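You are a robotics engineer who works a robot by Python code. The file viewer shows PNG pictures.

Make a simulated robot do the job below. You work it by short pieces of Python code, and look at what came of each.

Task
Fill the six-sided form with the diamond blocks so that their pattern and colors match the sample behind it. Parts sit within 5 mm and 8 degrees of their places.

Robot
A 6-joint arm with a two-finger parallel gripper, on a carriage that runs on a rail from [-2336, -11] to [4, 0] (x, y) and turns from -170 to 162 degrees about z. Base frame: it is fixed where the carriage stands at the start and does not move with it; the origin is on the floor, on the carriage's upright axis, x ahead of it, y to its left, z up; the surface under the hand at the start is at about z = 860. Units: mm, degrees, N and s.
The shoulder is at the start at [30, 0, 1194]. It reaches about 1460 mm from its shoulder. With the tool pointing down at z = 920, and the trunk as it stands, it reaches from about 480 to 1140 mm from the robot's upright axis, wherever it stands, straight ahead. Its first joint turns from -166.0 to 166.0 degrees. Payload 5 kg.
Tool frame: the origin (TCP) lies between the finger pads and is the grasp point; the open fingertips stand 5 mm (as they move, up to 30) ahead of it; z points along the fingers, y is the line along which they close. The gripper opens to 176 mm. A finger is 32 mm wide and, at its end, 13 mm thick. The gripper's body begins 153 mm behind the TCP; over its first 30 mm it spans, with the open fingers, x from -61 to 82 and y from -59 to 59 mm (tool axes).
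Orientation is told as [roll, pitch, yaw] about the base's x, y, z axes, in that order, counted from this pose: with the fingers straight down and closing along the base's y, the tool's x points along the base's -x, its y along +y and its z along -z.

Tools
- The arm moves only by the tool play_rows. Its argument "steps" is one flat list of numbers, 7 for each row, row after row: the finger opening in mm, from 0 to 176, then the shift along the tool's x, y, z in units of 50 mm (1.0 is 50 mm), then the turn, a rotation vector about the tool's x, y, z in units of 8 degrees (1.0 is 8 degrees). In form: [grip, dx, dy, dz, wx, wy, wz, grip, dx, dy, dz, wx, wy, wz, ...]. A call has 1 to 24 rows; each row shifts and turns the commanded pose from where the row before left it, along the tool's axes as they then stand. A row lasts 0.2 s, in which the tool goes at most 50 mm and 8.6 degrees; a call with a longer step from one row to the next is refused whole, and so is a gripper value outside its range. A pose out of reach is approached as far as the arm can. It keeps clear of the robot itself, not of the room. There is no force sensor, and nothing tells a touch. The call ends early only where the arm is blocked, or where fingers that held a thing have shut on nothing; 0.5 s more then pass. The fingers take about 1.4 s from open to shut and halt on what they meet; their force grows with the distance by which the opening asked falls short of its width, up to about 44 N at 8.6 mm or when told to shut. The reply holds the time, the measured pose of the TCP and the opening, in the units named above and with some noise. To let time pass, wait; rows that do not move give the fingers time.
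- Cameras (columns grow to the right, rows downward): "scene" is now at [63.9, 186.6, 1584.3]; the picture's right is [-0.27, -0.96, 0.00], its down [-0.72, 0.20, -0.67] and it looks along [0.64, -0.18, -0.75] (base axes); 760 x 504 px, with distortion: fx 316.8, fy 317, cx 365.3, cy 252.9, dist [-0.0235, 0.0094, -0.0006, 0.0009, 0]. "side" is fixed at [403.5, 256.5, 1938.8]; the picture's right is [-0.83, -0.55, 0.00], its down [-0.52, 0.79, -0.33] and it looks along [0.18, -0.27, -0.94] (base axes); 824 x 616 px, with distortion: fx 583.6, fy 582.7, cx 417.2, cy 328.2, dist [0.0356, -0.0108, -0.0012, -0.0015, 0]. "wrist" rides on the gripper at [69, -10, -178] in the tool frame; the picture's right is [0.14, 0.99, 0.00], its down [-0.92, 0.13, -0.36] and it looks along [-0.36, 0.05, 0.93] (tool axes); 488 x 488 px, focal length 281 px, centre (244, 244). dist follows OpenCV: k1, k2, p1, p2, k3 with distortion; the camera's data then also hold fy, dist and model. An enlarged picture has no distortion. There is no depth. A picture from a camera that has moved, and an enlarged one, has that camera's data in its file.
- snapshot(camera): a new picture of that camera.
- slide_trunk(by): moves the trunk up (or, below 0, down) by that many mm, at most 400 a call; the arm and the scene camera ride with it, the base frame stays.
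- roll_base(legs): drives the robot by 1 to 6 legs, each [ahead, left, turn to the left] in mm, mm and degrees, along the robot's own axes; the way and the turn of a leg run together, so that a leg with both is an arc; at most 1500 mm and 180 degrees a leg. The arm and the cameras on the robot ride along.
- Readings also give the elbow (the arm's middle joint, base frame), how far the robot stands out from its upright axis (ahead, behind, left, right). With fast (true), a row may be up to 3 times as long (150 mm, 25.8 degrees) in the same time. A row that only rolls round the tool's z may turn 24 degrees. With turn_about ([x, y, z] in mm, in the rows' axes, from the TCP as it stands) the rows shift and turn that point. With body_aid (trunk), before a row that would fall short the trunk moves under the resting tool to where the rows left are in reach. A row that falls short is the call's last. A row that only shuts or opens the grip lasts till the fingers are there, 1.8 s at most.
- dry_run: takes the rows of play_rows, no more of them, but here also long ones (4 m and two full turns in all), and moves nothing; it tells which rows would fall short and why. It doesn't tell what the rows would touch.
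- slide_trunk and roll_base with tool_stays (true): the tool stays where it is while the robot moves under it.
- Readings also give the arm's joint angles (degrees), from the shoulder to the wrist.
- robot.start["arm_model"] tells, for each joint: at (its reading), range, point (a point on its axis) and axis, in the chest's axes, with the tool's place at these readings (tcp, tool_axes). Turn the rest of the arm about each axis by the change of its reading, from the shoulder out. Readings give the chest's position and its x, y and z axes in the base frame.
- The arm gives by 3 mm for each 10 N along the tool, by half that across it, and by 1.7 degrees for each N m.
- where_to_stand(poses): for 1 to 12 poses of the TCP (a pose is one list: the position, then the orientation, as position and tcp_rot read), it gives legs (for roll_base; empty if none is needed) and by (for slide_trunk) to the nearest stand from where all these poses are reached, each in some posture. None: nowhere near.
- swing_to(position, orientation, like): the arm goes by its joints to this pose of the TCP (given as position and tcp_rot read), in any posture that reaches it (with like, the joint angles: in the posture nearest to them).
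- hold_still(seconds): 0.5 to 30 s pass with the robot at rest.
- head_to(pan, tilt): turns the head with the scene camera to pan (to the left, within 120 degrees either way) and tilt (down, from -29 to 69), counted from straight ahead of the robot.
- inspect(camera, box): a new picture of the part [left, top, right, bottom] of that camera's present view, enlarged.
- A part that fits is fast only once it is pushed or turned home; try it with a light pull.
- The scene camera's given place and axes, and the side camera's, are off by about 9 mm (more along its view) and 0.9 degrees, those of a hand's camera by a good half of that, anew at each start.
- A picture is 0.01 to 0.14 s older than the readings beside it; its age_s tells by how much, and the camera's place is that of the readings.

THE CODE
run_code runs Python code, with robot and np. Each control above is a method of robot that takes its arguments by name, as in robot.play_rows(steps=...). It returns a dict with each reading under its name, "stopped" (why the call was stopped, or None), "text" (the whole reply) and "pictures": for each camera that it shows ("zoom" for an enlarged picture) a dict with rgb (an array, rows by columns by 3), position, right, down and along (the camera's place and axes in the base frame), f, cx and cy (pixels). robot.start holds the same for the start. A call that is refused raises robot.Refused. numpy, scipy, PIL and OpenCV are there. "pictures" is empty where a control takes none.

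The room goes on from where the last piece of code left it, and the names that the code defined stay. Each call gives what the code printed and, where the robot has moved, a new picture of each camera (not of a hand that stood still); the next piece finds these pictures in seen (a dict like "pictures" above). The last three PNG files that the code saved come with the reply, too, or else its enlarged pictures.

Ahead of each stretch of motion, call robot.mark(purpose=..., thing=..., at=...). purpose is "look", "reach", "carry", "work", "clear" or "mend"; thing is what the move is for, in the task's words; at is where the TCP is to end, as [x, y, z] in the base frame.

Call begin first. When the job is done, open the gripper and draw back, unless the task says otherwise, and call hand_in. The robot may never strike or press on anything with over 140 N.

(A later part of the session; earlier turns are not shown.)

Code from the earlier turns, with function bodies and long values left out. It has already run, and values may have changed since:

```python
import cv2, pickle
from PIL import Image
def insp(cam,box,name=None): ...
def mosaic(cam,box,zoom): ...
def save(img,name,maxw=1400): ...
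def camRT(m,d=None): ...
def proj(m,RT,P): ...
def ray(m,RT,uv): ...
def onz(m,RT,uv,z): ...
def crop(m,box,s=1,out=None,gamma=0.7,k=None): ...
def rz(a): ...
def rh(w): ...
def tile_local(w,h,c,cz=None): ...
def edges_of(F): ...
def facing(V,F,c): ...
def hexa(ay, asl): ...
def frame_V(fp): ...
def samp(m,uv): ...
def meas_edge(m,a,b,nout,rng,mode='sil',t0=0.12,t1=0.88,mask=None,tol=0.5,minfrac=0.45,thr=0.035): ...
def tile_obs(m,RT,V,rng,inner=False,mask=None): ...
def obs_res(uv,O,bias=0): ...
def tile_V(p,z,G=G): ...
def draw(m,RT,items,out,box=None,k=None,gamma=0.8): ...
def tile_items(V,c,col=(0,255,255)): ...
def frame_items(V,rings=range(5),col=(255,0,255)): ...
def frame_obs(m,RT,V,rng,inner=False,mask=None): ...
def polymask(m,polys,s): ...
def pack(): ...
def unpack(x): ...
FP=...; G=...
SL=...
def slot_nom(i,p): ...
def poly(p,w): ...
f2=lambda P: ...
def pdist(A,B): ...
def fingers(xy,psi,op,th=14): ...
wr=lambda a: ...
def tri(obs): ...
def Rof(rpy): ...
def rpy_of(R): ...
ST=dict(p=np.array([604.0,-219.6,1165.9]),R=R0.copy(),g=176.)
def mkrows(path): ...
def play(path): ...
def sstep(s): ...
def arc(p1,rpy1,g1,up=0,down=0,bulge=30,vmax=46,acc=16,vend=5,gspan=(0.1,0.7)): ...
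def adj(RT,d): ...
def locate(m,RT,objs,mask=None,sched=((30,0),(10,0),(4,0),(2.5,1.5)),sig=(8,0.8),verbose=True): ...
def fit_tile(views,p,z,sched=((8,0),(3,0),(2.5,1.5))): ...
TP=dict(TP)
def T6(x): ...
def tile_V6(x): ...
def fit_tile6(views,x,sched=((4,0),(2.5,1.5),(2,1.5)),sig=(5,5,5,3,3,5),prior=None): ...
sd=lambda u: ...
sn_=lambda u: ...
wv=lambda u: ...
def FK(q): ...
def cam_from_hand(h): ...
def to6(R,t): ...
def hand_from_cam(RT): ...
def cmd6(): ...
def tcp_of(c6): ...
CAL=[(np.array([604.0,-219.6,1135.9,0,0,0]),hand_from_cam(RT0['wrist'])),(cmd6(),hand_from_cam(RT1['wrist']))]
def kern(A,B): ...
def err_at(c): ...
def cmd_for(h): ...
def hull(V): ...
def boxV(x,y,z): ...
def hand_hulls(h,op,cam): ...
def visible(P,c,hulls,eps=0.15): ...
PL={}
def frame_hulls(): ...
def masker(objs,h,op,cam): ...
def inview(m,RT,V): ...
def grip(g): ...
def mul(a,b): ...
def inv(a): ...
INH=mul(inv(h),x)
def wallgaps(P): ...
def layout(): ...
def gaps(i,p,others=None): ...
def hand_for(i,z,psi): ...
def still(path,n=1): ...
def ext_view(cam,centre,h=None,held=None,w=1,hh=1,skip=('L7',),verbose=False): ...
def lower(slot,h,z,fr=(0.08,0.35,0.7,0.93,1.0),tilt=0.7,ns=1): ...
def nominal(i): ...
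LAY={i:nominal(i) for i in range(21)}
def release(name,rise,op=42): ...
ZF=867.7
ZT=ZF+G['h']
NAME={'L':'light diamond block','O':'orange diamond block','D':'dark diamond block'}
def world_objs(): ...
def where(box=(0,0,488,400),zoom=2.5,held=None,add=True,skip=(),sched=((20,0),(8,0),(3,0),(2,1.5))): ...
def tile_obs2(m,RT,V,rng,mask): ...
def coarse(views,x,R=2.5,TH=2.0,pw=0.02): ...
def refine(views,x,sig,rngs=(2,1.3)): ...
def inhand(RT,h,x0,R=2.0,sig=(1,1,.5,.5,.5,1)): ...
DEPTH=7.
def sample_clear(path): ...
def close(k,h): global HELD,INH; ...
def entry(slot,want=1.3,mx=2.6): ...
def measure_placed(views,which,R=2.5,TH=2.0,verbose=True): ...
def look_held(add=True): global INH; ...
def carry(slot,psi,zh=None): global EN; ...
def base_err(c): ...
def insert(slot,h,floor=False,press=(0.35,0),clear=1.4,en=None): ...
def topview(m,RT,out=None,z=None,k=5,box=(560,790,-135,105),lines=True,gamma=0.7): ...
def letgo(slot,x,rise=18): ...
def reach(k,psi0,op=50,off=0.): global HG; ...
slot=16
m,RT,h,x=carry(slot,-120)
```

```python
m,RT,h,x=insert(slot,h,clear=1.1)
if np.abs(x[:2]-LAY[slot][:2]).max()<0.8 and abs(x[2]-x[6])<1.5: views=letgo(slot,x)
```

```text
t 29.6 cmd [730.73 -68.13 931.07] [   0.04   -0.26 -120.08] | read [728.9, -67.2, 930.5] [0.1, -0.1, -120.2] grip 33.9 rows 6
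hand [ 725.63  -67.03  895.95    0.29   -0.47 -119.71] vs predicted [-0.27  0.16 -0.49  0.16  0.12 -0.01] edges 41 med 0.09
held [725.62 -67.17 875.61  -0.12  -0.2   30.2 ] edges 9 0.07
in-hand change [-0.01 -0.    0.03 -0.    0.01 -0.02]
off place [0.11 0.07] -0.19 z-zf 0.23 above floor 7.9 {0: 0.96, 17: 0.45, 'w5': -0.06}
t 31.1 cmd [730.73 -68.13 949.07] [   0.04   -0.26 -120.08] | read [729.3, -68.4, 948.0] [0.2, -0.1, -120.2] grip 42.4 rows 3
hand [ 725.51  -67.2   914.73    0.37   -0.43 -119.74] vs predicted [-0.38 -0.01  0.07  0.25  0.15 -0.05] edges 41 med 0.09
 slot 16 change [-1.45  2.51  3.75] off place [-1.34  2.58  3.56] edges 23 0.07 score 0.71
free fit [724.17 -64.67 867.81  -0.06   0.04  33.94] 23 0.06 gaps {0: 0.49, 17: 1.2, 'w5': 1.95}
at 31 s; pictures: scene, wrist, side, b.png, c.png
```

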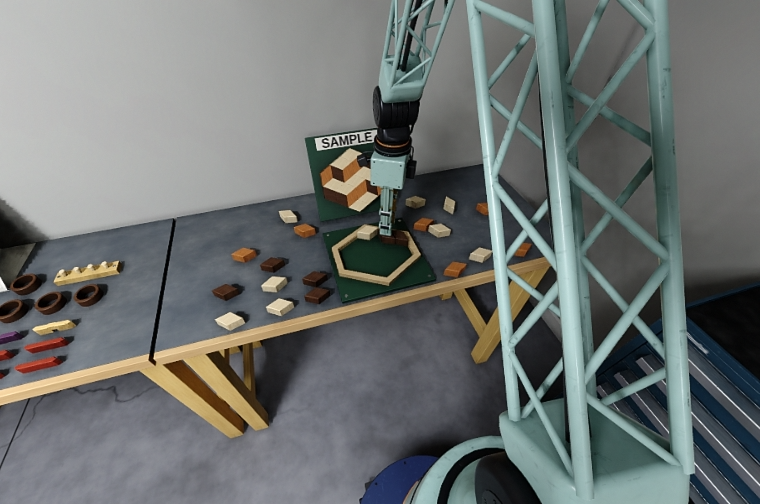

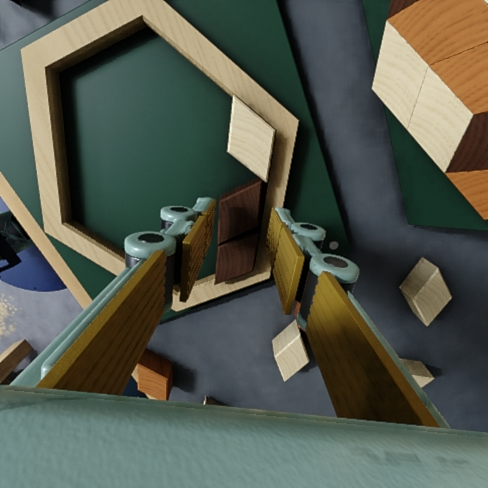

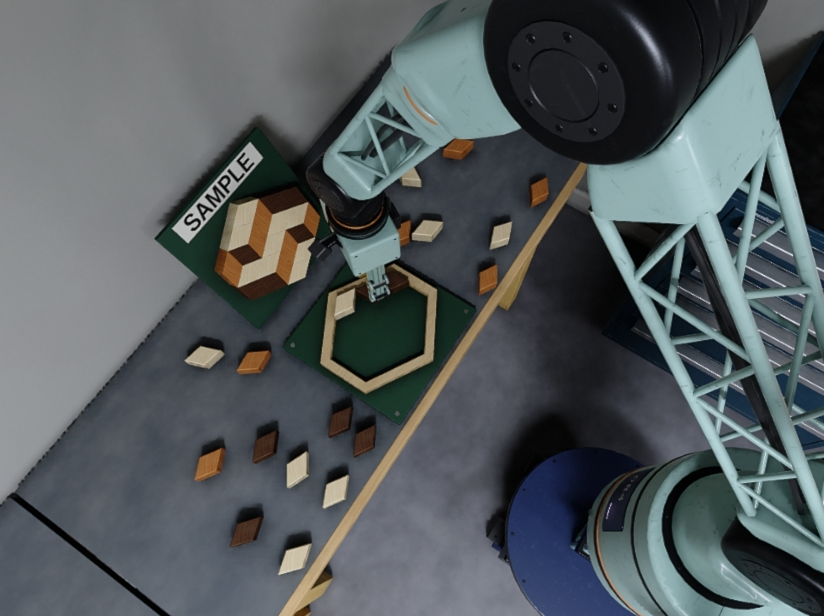

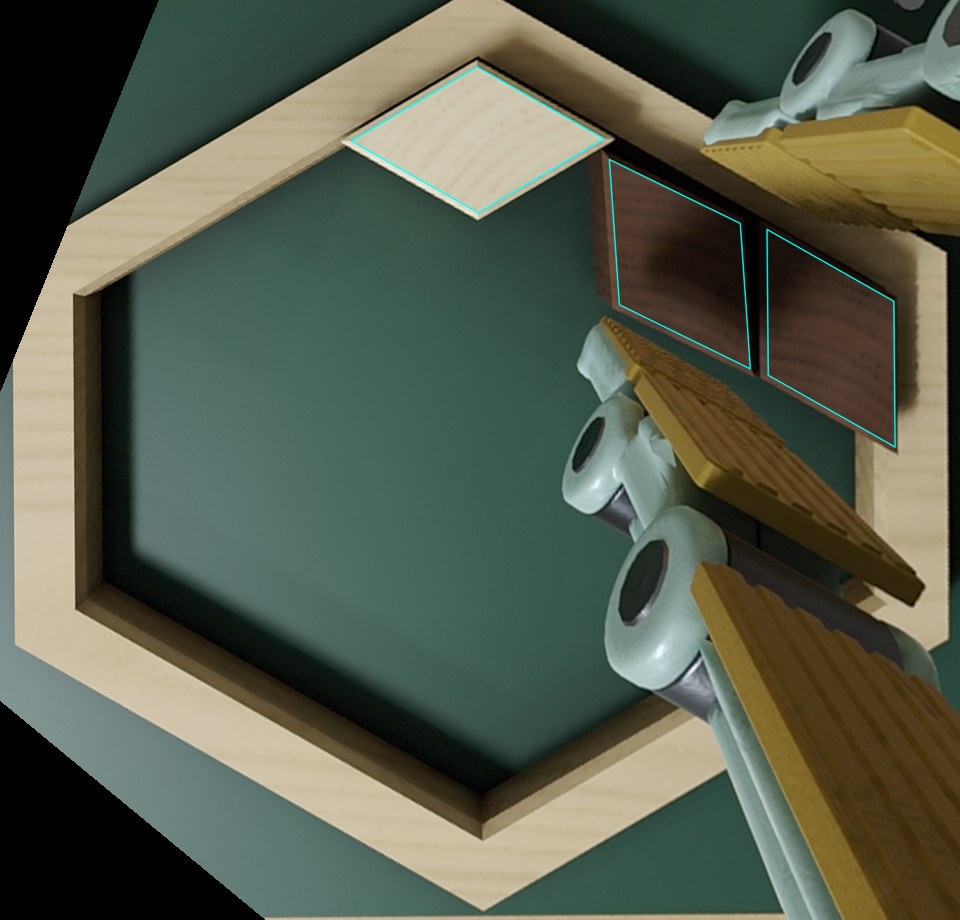

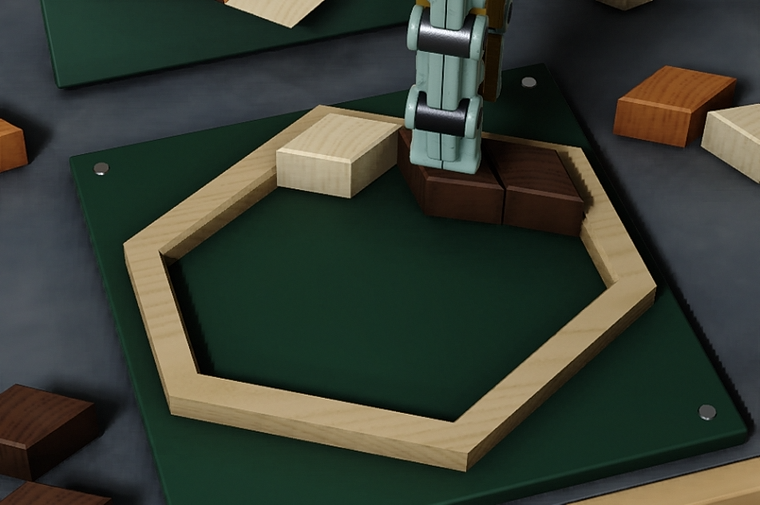

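```python
def entry(slot,want=1.2,mx=8):
    P=poly(LAY[slot],G['w']); nb=[poly(q,G['w']) for j,q in PL.items() if j!=slot and np.linalg.norm(q[:2]-LAY[slot][:2])<80]
    gs=np.arange(-mx,mx+.01,0.2); Dd=np.stack(np.meshgrid(gs,gs,indexing='ij'),-1).reshape(-1,2); g=np.full(len(Dd),want)
    def nrm(A): e=np.roll(A,-1,0)-A; n=np.c_[e[:,1],-e[:,0]]; return n/np.linalg.norm(n,axis=1)[:,None]
    for B in nb:
        s=[((B-a)@q).min()-Dd@q for a,q in zip(P,nrm(P))]+[((P-a)@q).min()+Dd@q for a,q in zip(B,nrm(B))]; g=np.minimum(g,np.max(s,0))
    j=np.argmax(g-0.15*np.linalg.norm(Dd,axis=1)); return Dd[j],g[j]
def insert(slot,h,press=(0.,0),clear=1.2,en=None):
    en=EN if en is None else np.array(en); press=np.array(press); z0=mul(h,INH)[2]
    ht=hand_for(slot,z0,h[5]); d=ht-h; ht2=ht.copy(); ht2[3:5]=h[3:5]+0.6*d[3:5]; pm=mul(INH,[0,0,5,0,0,0]); ht2[:3]+=mul(ht,pm)[:3]-mul(ht2,pm)[:3]; d=ht2-h
    assert np.abs(d).max()<12,d
    zf=ZT+clear+INH[2]; e=en-press; overrim=wallgaps(poly(LAY[slot],G['w'])+en).min()<0.3
    if overrim: W=[(z0-1.2,en),(ZT-5,en),(FP[9]+3.5,press+0.8*e),(FP[9]+2.5,press+0.3*e),(FP[9]+1.5,press),(zf+2,press),(zf,press)]
    else: W=[(z0-1.2,en),(ZT-4,en),(ZT-12,press+0.9*e),(zf+2,press+0.55*e),(zf+0.4,press+0.18*e),(zf,press)]
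    c0=cmd6(); path=[]
    for z,o in W:
        c=c0+d; c[:2]+=o; c[2]=c0[2]+(z-z0)/1.0105; path.append((tcp_of(c),c[3:],30))
    play(path); m,RT,h,x=look_held(add=False)
    ob=world_objs(); ob['held']=tile_V6(x); ev=[ext_view(c,[FP[0]+10,FP[1],880],h,tile_V6(x)) for c in ('scene','side')]
    measure_placed([(m,RT,masker(ob,h,34,'wrist'))]+ev,[i for i in PL if np.linalg.norm(PL[i][:2]-x[:2])<100],R=4,TH=5,verbose=False)
    print('off place',x[:2]-LAY[slot][:2],wr(x[5]-LAY[slot][2]).round(2),'z-zf %.2f above floor %.1f'%(x[2]-zf,x[2]-ZF),gaps(slot,tile_V6(x)[:4,:2])); x=np.r_[x,zf]
    topview(m,RT,'a.png',k=4)
    return m,RT,h,x
DEPTH=6.5
m,RT,h=reach('O3',-120); close('O3',h)
slot=11; m,RT,h,x=carry(slot,-60)
```

```text
O3 check [0.   0.01 0.01] [10, 1] 0.03
psi -121.7 finger clear 10.7 sample clear 51
t 33.0 cmd [ 758.18 -205.58  910.93] [   0.      0.   -122.01] | read [758.0, -205.9, 912.5] [0.0, -0.1, -121.7] grip 50.5 rows 8
hand [ 754.34 -206.38  877.18    0.24   -0.31 -121.48] vs predicted [ 0.44 -0.78  1.16 -0.01 -0.01  0.24] edges 36 med 0.07
off the grasp pose [ 0.44 -0.78  1.16  0.24 -0.31  0.24] block edges 6
t 33.8 cmd [ 757.83 -204.95  909.99] [   0.      0.   -122.01] | read [757.5, -204.6, 912.5] [0.0, -0.1, -121.7] grip 33.9 rows 2
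hand [ 754.31 -205.61  876.27    0.3    -0.32 -121.48] vs predicted [ 0.41 -0.02  0.26  0.06 -0.01  0.05] edges 28 med 0.07
held [ 753.94 -206.17  855.36   -0.01   -0.01   88.19] edges 11 0.03
in hand [   0.56   -0.13  -20.91    0.09   -0.44 -150.33]
entry offset [-4.2  5.4] gap 1.2
t 37.0 cmd [726.35 -28.13 953.11] [  0.1    0.02 -59.69] | read [726.7, -28.1, 951.2] [0.2, 0.1, -59.8] grip 33.9 rows 14
hand [722.6  -26.64 918.85   0.4   -0.26 -59.42] vs predicted [ 1.85 -0.18 -0.2   0.11  0.08 -0.14] edges 45 med 0.06
held [722.89 -27.16 897.98  -0.14  -0.09 150.26] edges 11 0.05
in-hand change [-0.05 -0.03  0.04 -0.01 -0.08  0.  ]
off entry [ 1.82 -0.11] -0.13 {0: -0.25, 16: 1.07, 'w5': 4.91}
at 37 s; pictures: scene, wrist, side, a.png
```

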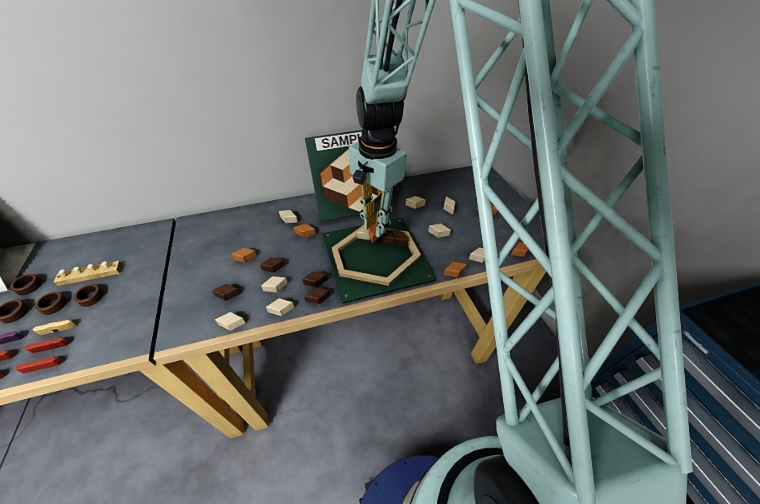

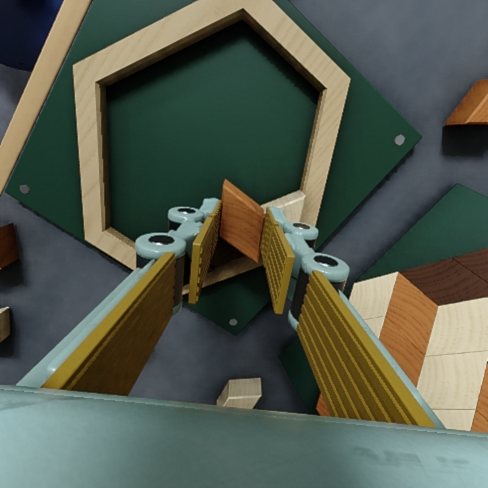

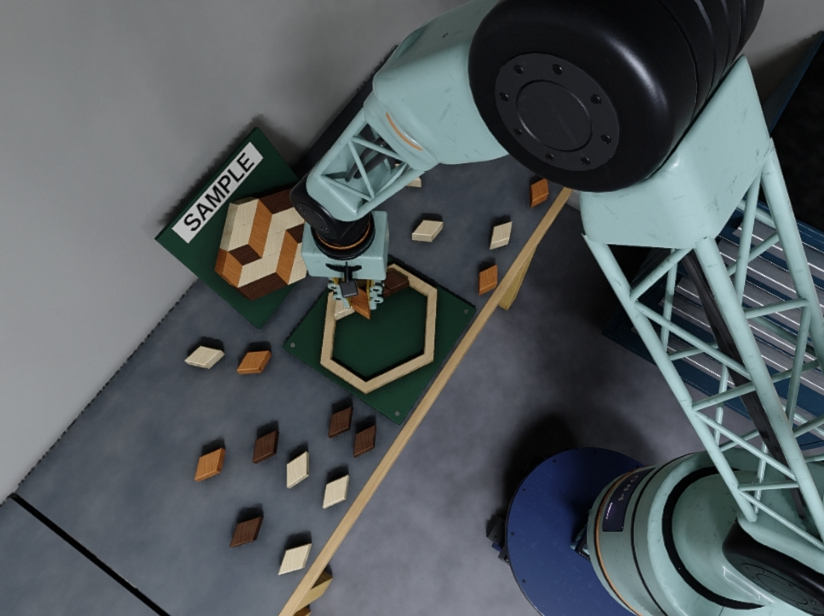

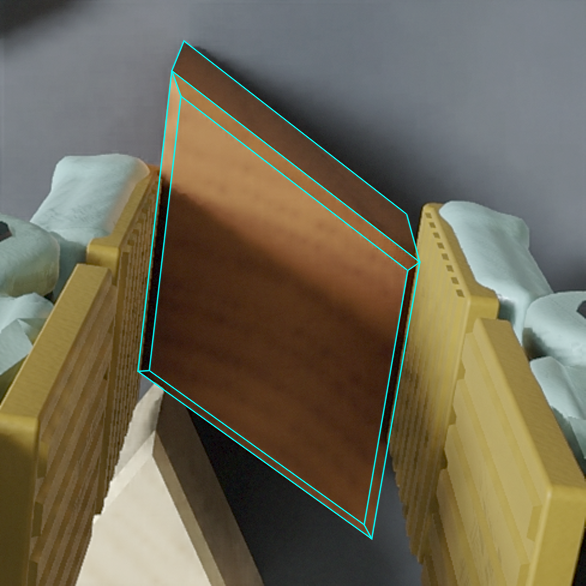

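```python
m,RT,h,x=insert(slot,h)
```

```text
t 38.3 cmd [728.73 -33.33 930.35] [  0.05  -0.07 -59.55] | read [727.5, -32.2, 929.0] [0.2, 0.2, -59.8] grip 33.9 rows 6
hand [723.96 -31.05 895.65   0.3   -0.21 -59.47] vs predicted [ 0.08  0.78 -0.31  0.01  0.19 -0.26] edges 32 med 0.08
held [724.21 -31.58 874.78  -0.07  -0.19 150.18] edges 11 0.07
in-hand change [ 0.   -0.01 -0.    0.01 -0.   -0.02]
 slot 16 change [ 0.58 -1.39 -3.61] off place [-0.76  1.19 -0.05] edges 9 0.05 score 0.87
off place [-1.07  0.87] -0.21 z-zf -0.20 above floor 7.1 {0: 0.82, 16: -0.14, 'w5': 1.58}
at 38 s; pictures: scene, wrist, side, a.png
```

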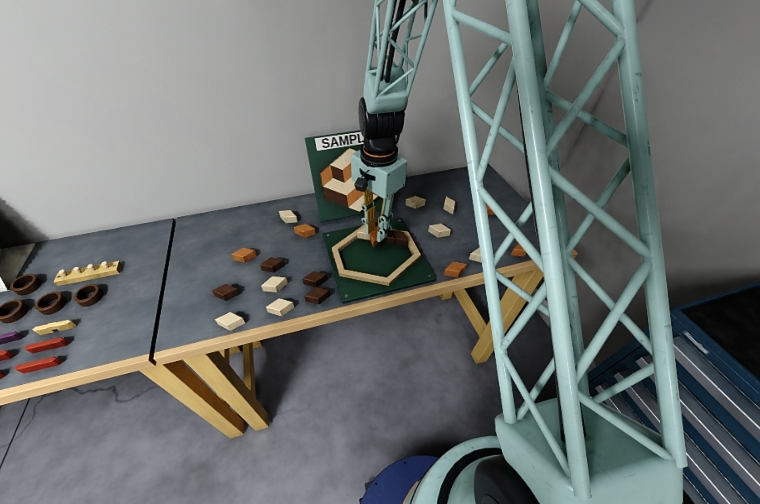

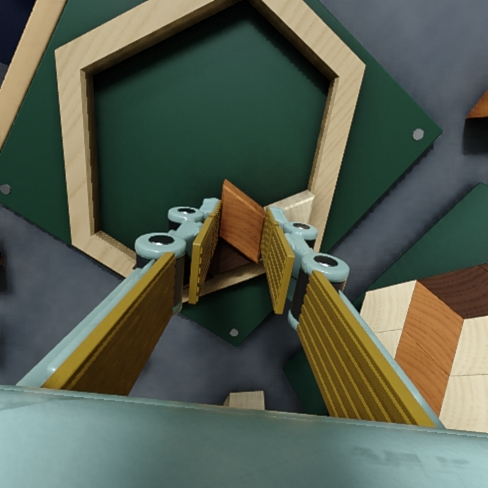

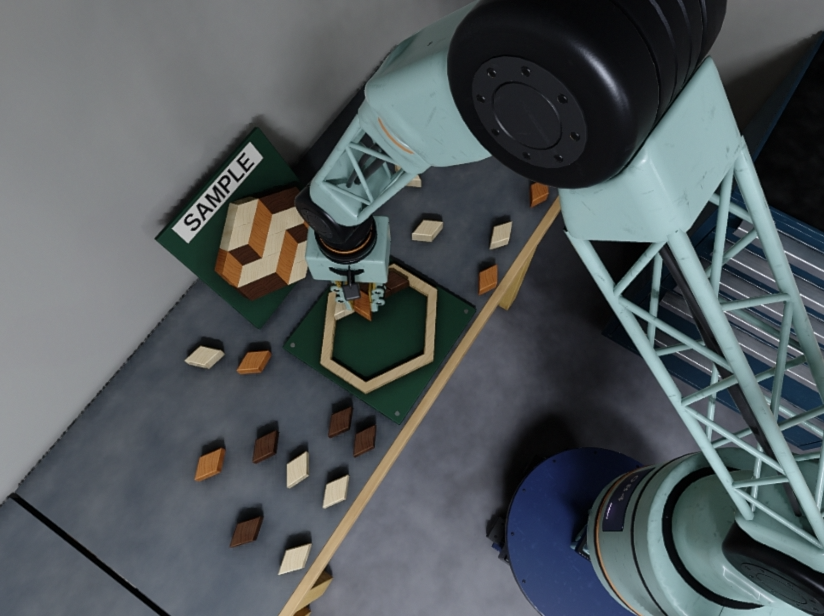

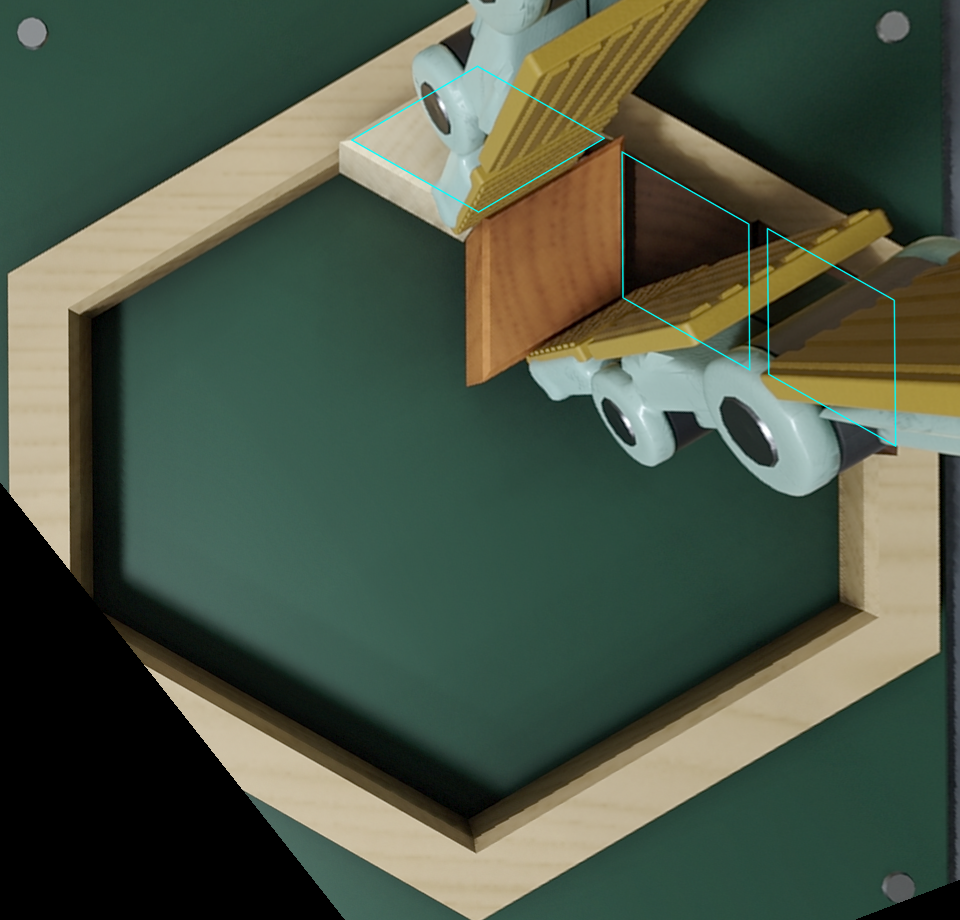

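```python
def nudge(slot,x,extra=(0,0)):
    d=np.r_[LAY[slot][:2]+extra-x[:2],np.clip(x[6]-x[2],-1.5,1.5)*0.7]; assert np.abs(d).max()<4
    play([(ST['p']+d,rpy_of(ST['R']),30)]); x=x.copy(); x[:3]+=d; return x
OPEN=35
def release(name,rise,op=None):
    p=ST['p'].copy(); r=rpy_of(ST['R']); op=op or OPEN
    robot.mark(purpose='clear',thing=name,at=[float(v) for v in p+[0,0,rise]])
    return play([(p,r,op),(p+[0,0,0.3],r,op),(p+[0,0,rise*0.35],r,42),(p+[0,0,rise],r,42)])
def letgo(slot,x,rise=18):
    release(NAME[SL[slot][0]],rise); PL[slot]=np.r_[x[:2],LAY[slot][2]+wr(x[5]-LAY[slot][2])]
    m,RT,h=where(); ev=[ext_view(c,[FP[0]+10,FP[1],880],h) for c in ('scene','side')]
    views=[(m,RT,masker(world_objs(),h,ST['r']['grip_width'],'wrist'))]+ev
    measure_placed(views,[slot],R=4,TH=5); measure_placed(views,[i for i in PL if i!=slot and np.linalg.norm(PL[i][:2]-PL[slot][:2])<85],R=2,TH=3,verbose=False)
    x6,n,e=refine([(a,b,k_(slot,b)) for a,b,k_ in views],[*PL[slot][:2],ZF,0,0,PL[slot][2]],(1,1,1,1,1,1)); print('free fit',x6,n,e,'gaps',gaps(slot,PL[slot]))
    topview(m,RT,'b.png',k=4); save(ev[0][0]['rgb'],'c.png'); return views
x=nudge(slot,x); views=letgo(slot,x)
```

```text
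t 38.9 cmd [729.79 -34.2  930.49] [  0.05  -0.07 -59.55] | read [729.5, -33.7, 930.3] [0.2, 0.2, -59.8] grip 33.9 rows 1
t 40.2 cmd [729.79 -34.2  948.49] [  0.05  -0.07 -59.55] | read [729.8, -33.4, 949.0] [0.2, 0.1, -59.4] grip 42.5 rows 4
hand [725.28 -32.29 914.45   0.42  -0.29 -59.01] vs predicted [0.27 0.42 0.12 0.12 0.11 0.2 ] edges 38 med 0.05
 slot 11 change [-3.73  0.6   1.55] off place [-3.73  0.6   1.34] edges 29 0.05 score 0.85
 slot 16 change [ 0.19 -1.75  0.1 ] off place [-0.57 -0.57  0.05] edges 11 0.08 score 0.73
free fit [721.52 -31.84 867.72   0.     0.04 -28.27] 29 0.04 gaps {0: 2.67, 16: 1.29, 'w5': 3.78}
at 40 s; pictures: scene, wrist, side, b.png, c.png
```

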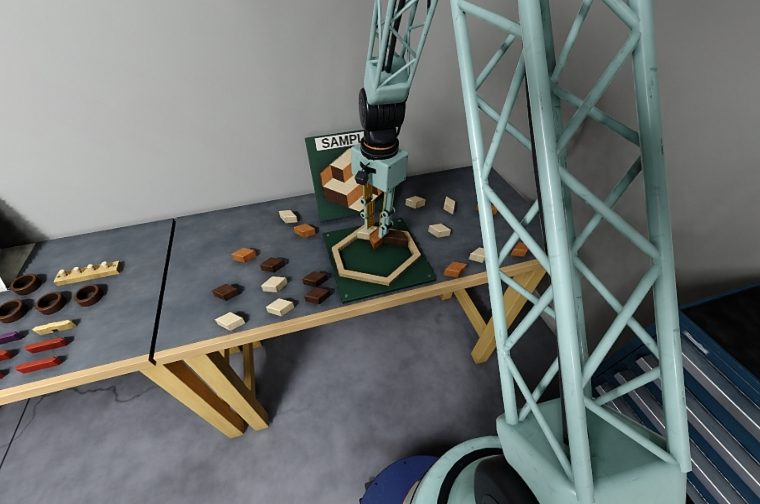

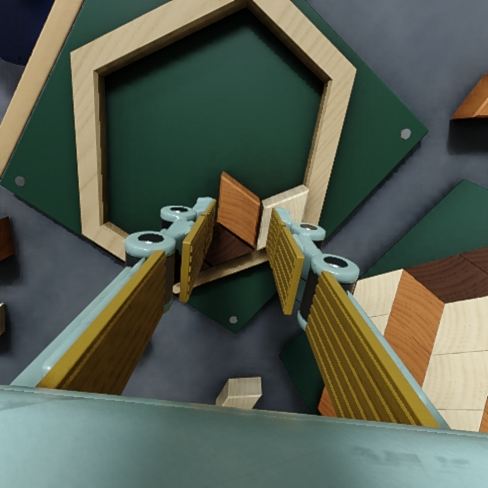

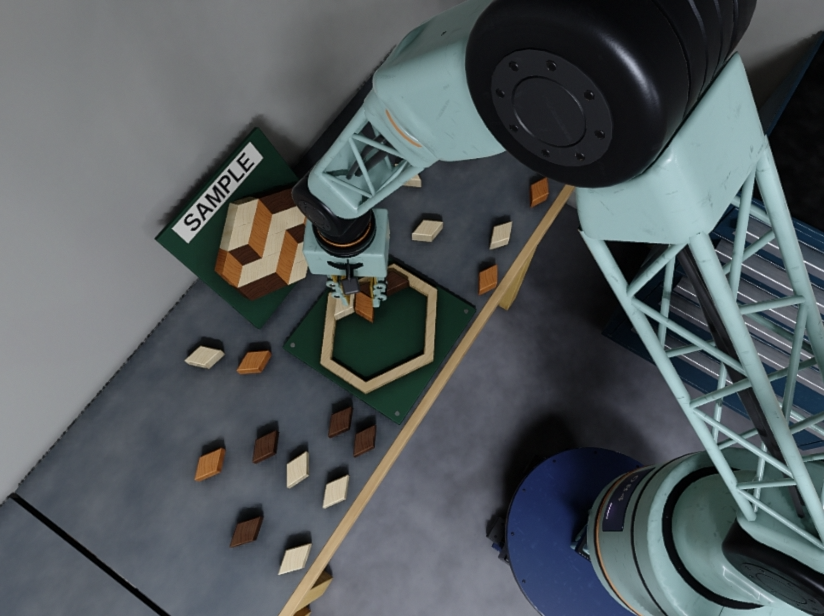

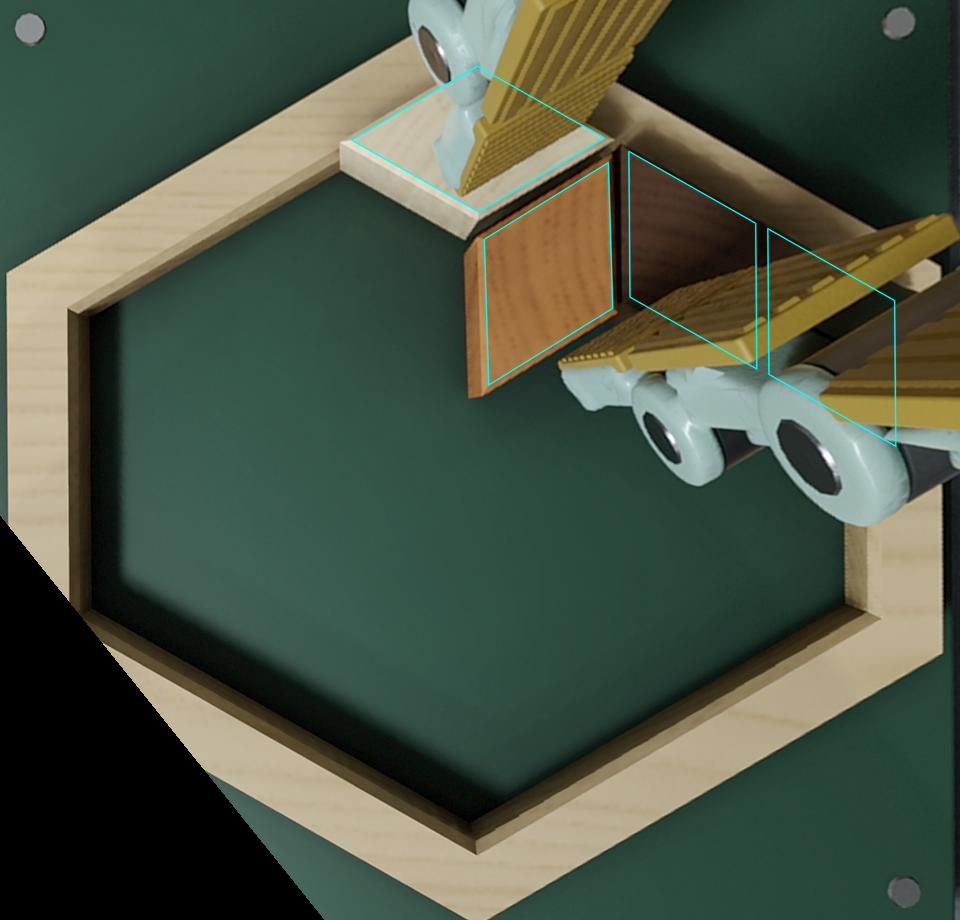

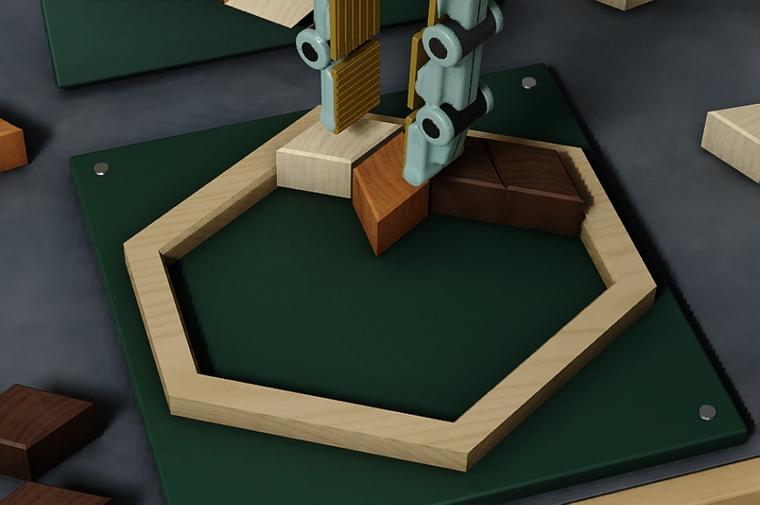

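```python
def kern(A,B):
    a=(A[:,:3]-[670,0,890]);b=(B[:,:3]-[670,0,890]); d2=(((a[:,None]-b[None])/250)**2).sum(-1); dy=np.radians(A[:,None,5]-B[None,:,5])
    return 2+(a@b.T)*0.003**2+0.1*np.exp(-d2/2)+0.15*np.cos(dy)
def err_at(c):
    A=np.array([q for q,h in CAL]); Y=np.array([h-q-base_err(q) for q,h in CAL])
    return base_err(c)+(kern(c[None],A)@np.linalg.solve(kern(A,A)+0.5*np.eye(len(A)),Y))[0]
for c_,h_ in CAL: print(c_[[0,1,2,5]],h_-c_-err_at(c_))
def insert(slot,h,press=(0.,0),clear=1.2,en=None):
    en=EN if en is None else np.array(en); press=np.array(press); z0=mul(h,INH)[2]; c0=cmd6(); wander=h-c0-err_at(c0)
    ht=hand_for(slot,z0,h[5]); d=ht-h
    assert np.abs(d).max()<14 and np.abs(wander).max()<4,d
    zf=ZT+clear+INH[2]; e=en-press; overrim=wallgaps(poly(LAY[slot],G['w'])+en).min()<0.3
    if overrim: W=[(z0-1.2,en),(ZT-5,en),(FP[9]+3.5,press+0.8*e),(FP[9]+2.5,press+0.3*e),(FP[9]+1.5,press),(zf+2,press),(zf,press)]
    else: W=[(z0-1.2,en),(ZT-4,en),(ZT-12,press+0.9*e),(zf+2,press+0.55*e),(zf+0.4,press+0.18*e),(zf,press)]
    path=[]
    for n,(z,o) in enumerate(W):
        c=c0+d; c[:2]+=o; c[2]=c0[2]+(z-z0)/1.0105; c+=wander*0.5*(n+1)/len(W); path.append((tcp_of(c),c[3:],30))
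    play(path); m,RT,h,x=look_held(add=False)
    ob=world_objs(); ob['held']=tile_V6(x); ev=[ext_view(c,[FP[0]+10,FP[1],880],h,tile_V6(x)) for c in ('scene','side')]
    measure_placed([(m,RT,masker(ob,h,34,'wrist'))]+ev,[i for i in PL if np.linalg.norm(PL[i][:2]-x[:2])<100],R=4,TH=5,verbose=False)
    print('off place',x[:2]-LAY[slot][:2],wr(x[5]-LAY[slot][2]).round(2),'z-zf %.2f above floor %.1f'%(x[2]-zf,x[2]-ZF),gaps(slot,tile_V6(x)[:4,:2])); x=np.r_[x,zf]
    topview(m,RT,'a.png',k=4)
    return m,RT,h,x
DEPTH=6.
m,RT,h=reach('L7',-75); close('L7',h)
slot=5; m,RT,h,x=carry(slot,-60)
m,RT,h,x=insert(slot,h)
```

```text
[ 604.  -219.6 1135.9    0. ] [ 0.02  0.12  0.25 -0.01 -0.05 -0.  ]
[ 650.1  -226.61  908.    -75.11] [-0.28  0.66 -0.42 -0.18  0.24  0.15]
[ 671.14 -315.43  879.27  -61.92] [ 0.12  0.79 -1.12  0.05 -0.1  -0.17]
[762.07 -16.1  907.09 -60.17] [-1.39 -0.2   0.16 -0.07 -0.03 -0.05]
[761.21 -17.15 910.23 -59.85] [-0.34 -0.23  0.53  0.12 -0.16  0.13]
[ 672.23 -442.8   881.44  -55.72] [-0.4  -0.75  0.64 -0.   -0.    0.01]
[ 710.67 -104.27  909.4  -119.78] [ 0.42  0.25 -0.38 -0.02 -0.16 -0.05]
[ 709.98 -104.09  917.66 -119.53] [-0.19 -0.2   0.82  0.04  0.16 -0.22]
[714.18 172.25 880.35 -51.91] [ 0.69 -0.06 -0.13 -0.1  -0.04 -0.08]
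[ 728.89  -67.09  922.19 -119.78] [ 0.15  0.04 -0.95 -0.26 -0.05  0.16]
[ 730.67  -68.26  919.07 -120.08] [-0.35 -0.06 -0.15  0.14  0.11 -0.05]
[ 758.18 -205.58  880.93 -122.01] [ 0.3  -0.58  0.74  0.04 -0.06  0.12]
[726.39 -28.1  923.11 -59.69] [ 1.19 -0.16 -0.14  0.09  0.04 -0.12]
[729.83 -34.22 918.49 -59.55] [0.38 0.36 0.13 0.15 0.1  0.16]
L7 check [ 0.07 -0.   -0.07] [11, 13] 0.054
psi -92.6 finger clear 76.9 sample clear 68
t 42.5 cmd [ 718.35 -242.21  911.01] [  0.     0.   -92.97] | read [717.9, -242.1, 910.6] [-0.1, -0.1, -93.1] grip 50.6 rows 9
hand [ 713.91 -243.33  875.69    0.09   -0.45  -92.68] vs predicted [-0.01 -0.35 -0.83 -0.11 -0.21 -0.11] edges 34 med 0.08
off the grasp pose [-0.01 -0.35 -0.83  0.09 -0.45 -0.11] block edges 9
t 43.4 cmd [ 718.36 -241.93  911.68] [  0.     0.   -92.97] | read [719.0, -241.5, 911.6] [-0.1, -0.1, -93.1] grip 34.1 rows 2
hand [ 714.08 -243.26  876.62    0.04   -0.48  -92.69] vs predicted [ 0.15 -0.52 -0.45 -0.14 -0.21 -0.11] edges 23 med 0.10
held [ 714.11 -243.    855.52   -0.04   -0.11   57.19] edges 11 0.08
in hand [ -0.44   0.01 -21.1    0.23  -0.51 149.88]
entry offset [-3.6 -2.8] gap 1.2
t 45.7 cmd [697.04 -54.06 953.42] [ -0.25  -0.25 -59.87] | read [694.9, -53.7, 953.2] [-0.1, -0.3, -60.0] grip 34.1 rows 10
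hand [690.75 -52.39 919.89  -0.1   -0.62 -59.75] vs predicted [-1.03  0.66  0.64 -0.05 -0.06 -0.26] edges 41 med 0.08
held [690.6  -52.19 898.82   0.01  -0.03  90.17] edges 11 0.07
in-hand change [-0.03 -0.    0.03 -0.   -0.11  0.04]
off entry [-1.06  0.66] -0.22 {17: 3.48, 16: 2.98, 11: 1.66}
t 47.2 cmd [701.23 -51.58 929.92] [ -0.28  -0.3  -59.77] | read [700.0, -50.6, 928.9] [-0.3, -0.1, -59.6] grip 34.1 rows 6
hand [695.82 -50.58 895.42  -0.22  -0.59 -59.27] vs predicted [-0.08 -0.07 -0.12 -0.14  0.03  0.14] edges 39 med 0.08
held [695.63 -50.41 874.33   0.12  -0.    90.65] edges 10 0.08
in-hand change [ 0.01 -0.   -0.02 -0.01 -0.01  0.01]
 slot 16 change [-0.    0.01  0.11] off place [-0.57 -0.57  0.05] edges 2 0.07 score 0.89
 slot 11 change [ 2.18  1.6  -1.11] off place [-1.55  2.2   0.23] edges 15 0.05 score 0.87
off place [ 0.37 -0.36] 0.26 z-zf -0.45 above floor 6.6 {17: 0.41, 16: -0.57, 11: -0.1}
at 47 s; pictures: scene, wrist, side, a.png
```

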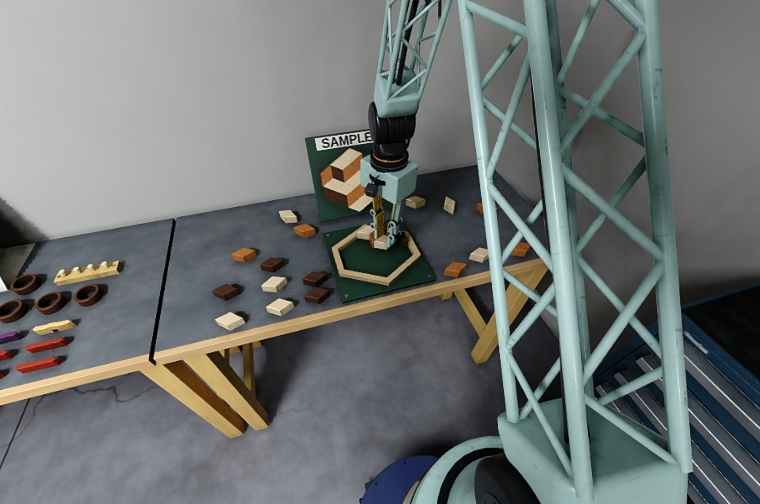

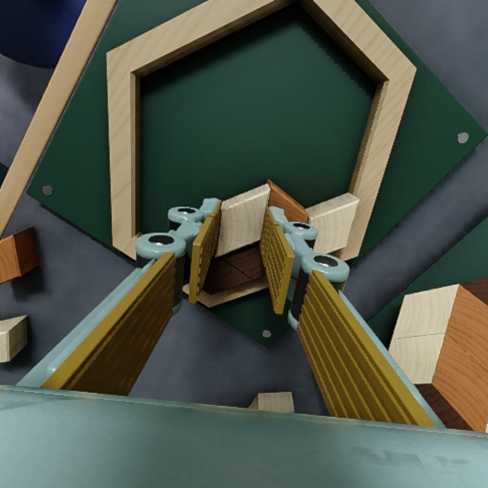

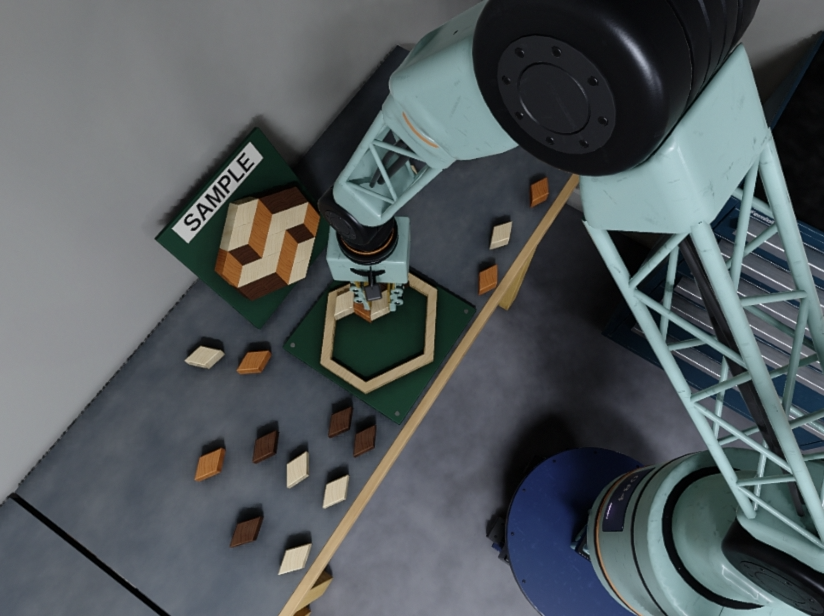

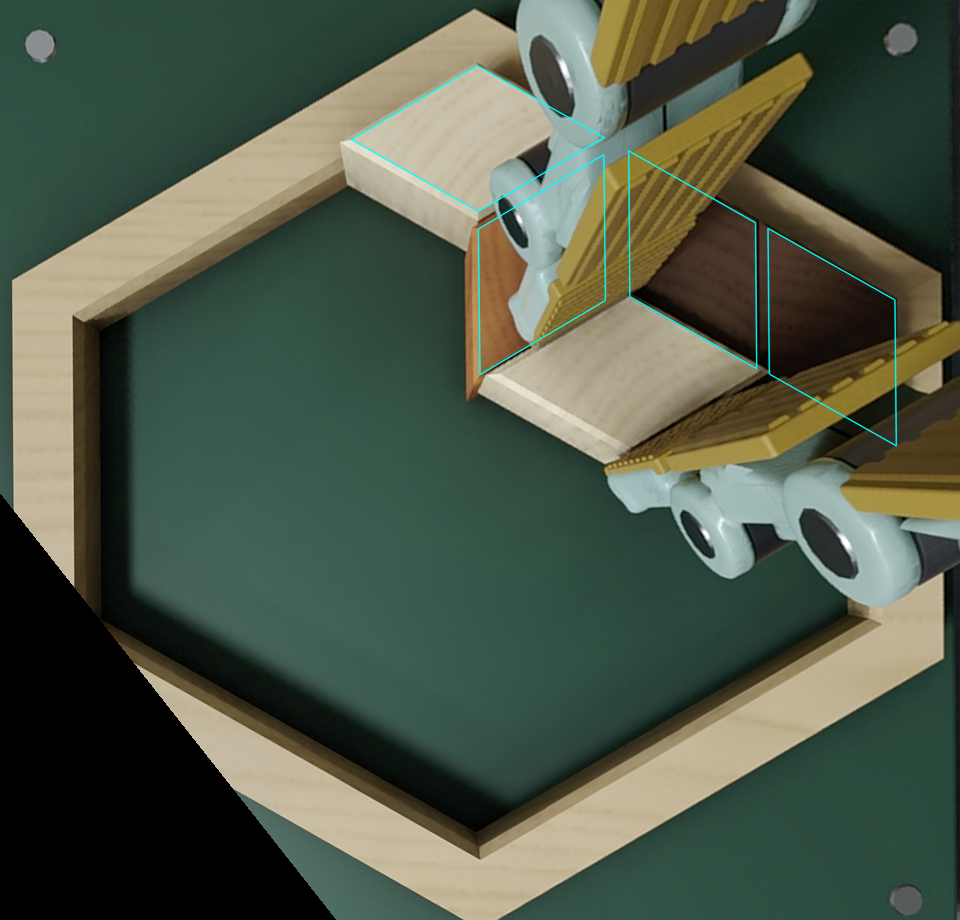

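```python
x[6]=x[2]; x=nudge(slot,x,extra=(-0.6,0)); OPEN=42
def release(name,rise,op=None):
    p=ST['p'].copy(); r=rpy_of(ST['R']); op=op or OPEN
    robot.mark(purpose='clear',thing=name,at=[float(v) for v in p+[0,0,rise]])
    return play([(p,r,op),(p+[0,0,rise*0.35],r,op),(p+[0,0,rise],r,op)])
views=letgo(slot,x)
```

```text
t 47.7 cmd [700.26 -51.22 929.92] [ -0.28  -0.3  -59.77] | read [700.3, -50.5, 929.7] [-0.2, -0.2, -59.6] grip 34.1 rows 1
t 49.2 cmd [700.26 -51.22 947.92] [ -0.28  -0.3  -59.77] | read [698.9, -51.1, 948.0] [-0.2, -0.4, -59.7] grip 42.3 rows 3
hand [694.   -50.   913.77  -0.03  -0.71 -59.24] vs predicted [-0.93  0.14  0.02  0.05 -0.09  0.17] edges 42 med 0.07
 slot 5 change [ 0.09 -0.03 -0.55] off place [-0.51 -0.03 -0.28] edges 28 0.08 score 0.86
 slot 16 change [0.45 0.06 0.23] off place [-0.11 -0.51  0.28] edges 10 0.09 score 0.87
 slot 11 change [ 0.66  0.36 -0.24] off place [-0.89  2.57 -0.02] edges 23 0.06 score 0.85
free fit [694.7  -50.08 867.74   0.14   0.02  90.09] 28 0.07 gaps {17: 0.98, 16: 0.73, 11: 1.09}
at 49 s; pictures: scene, wrist, side, b.png, c.png
```

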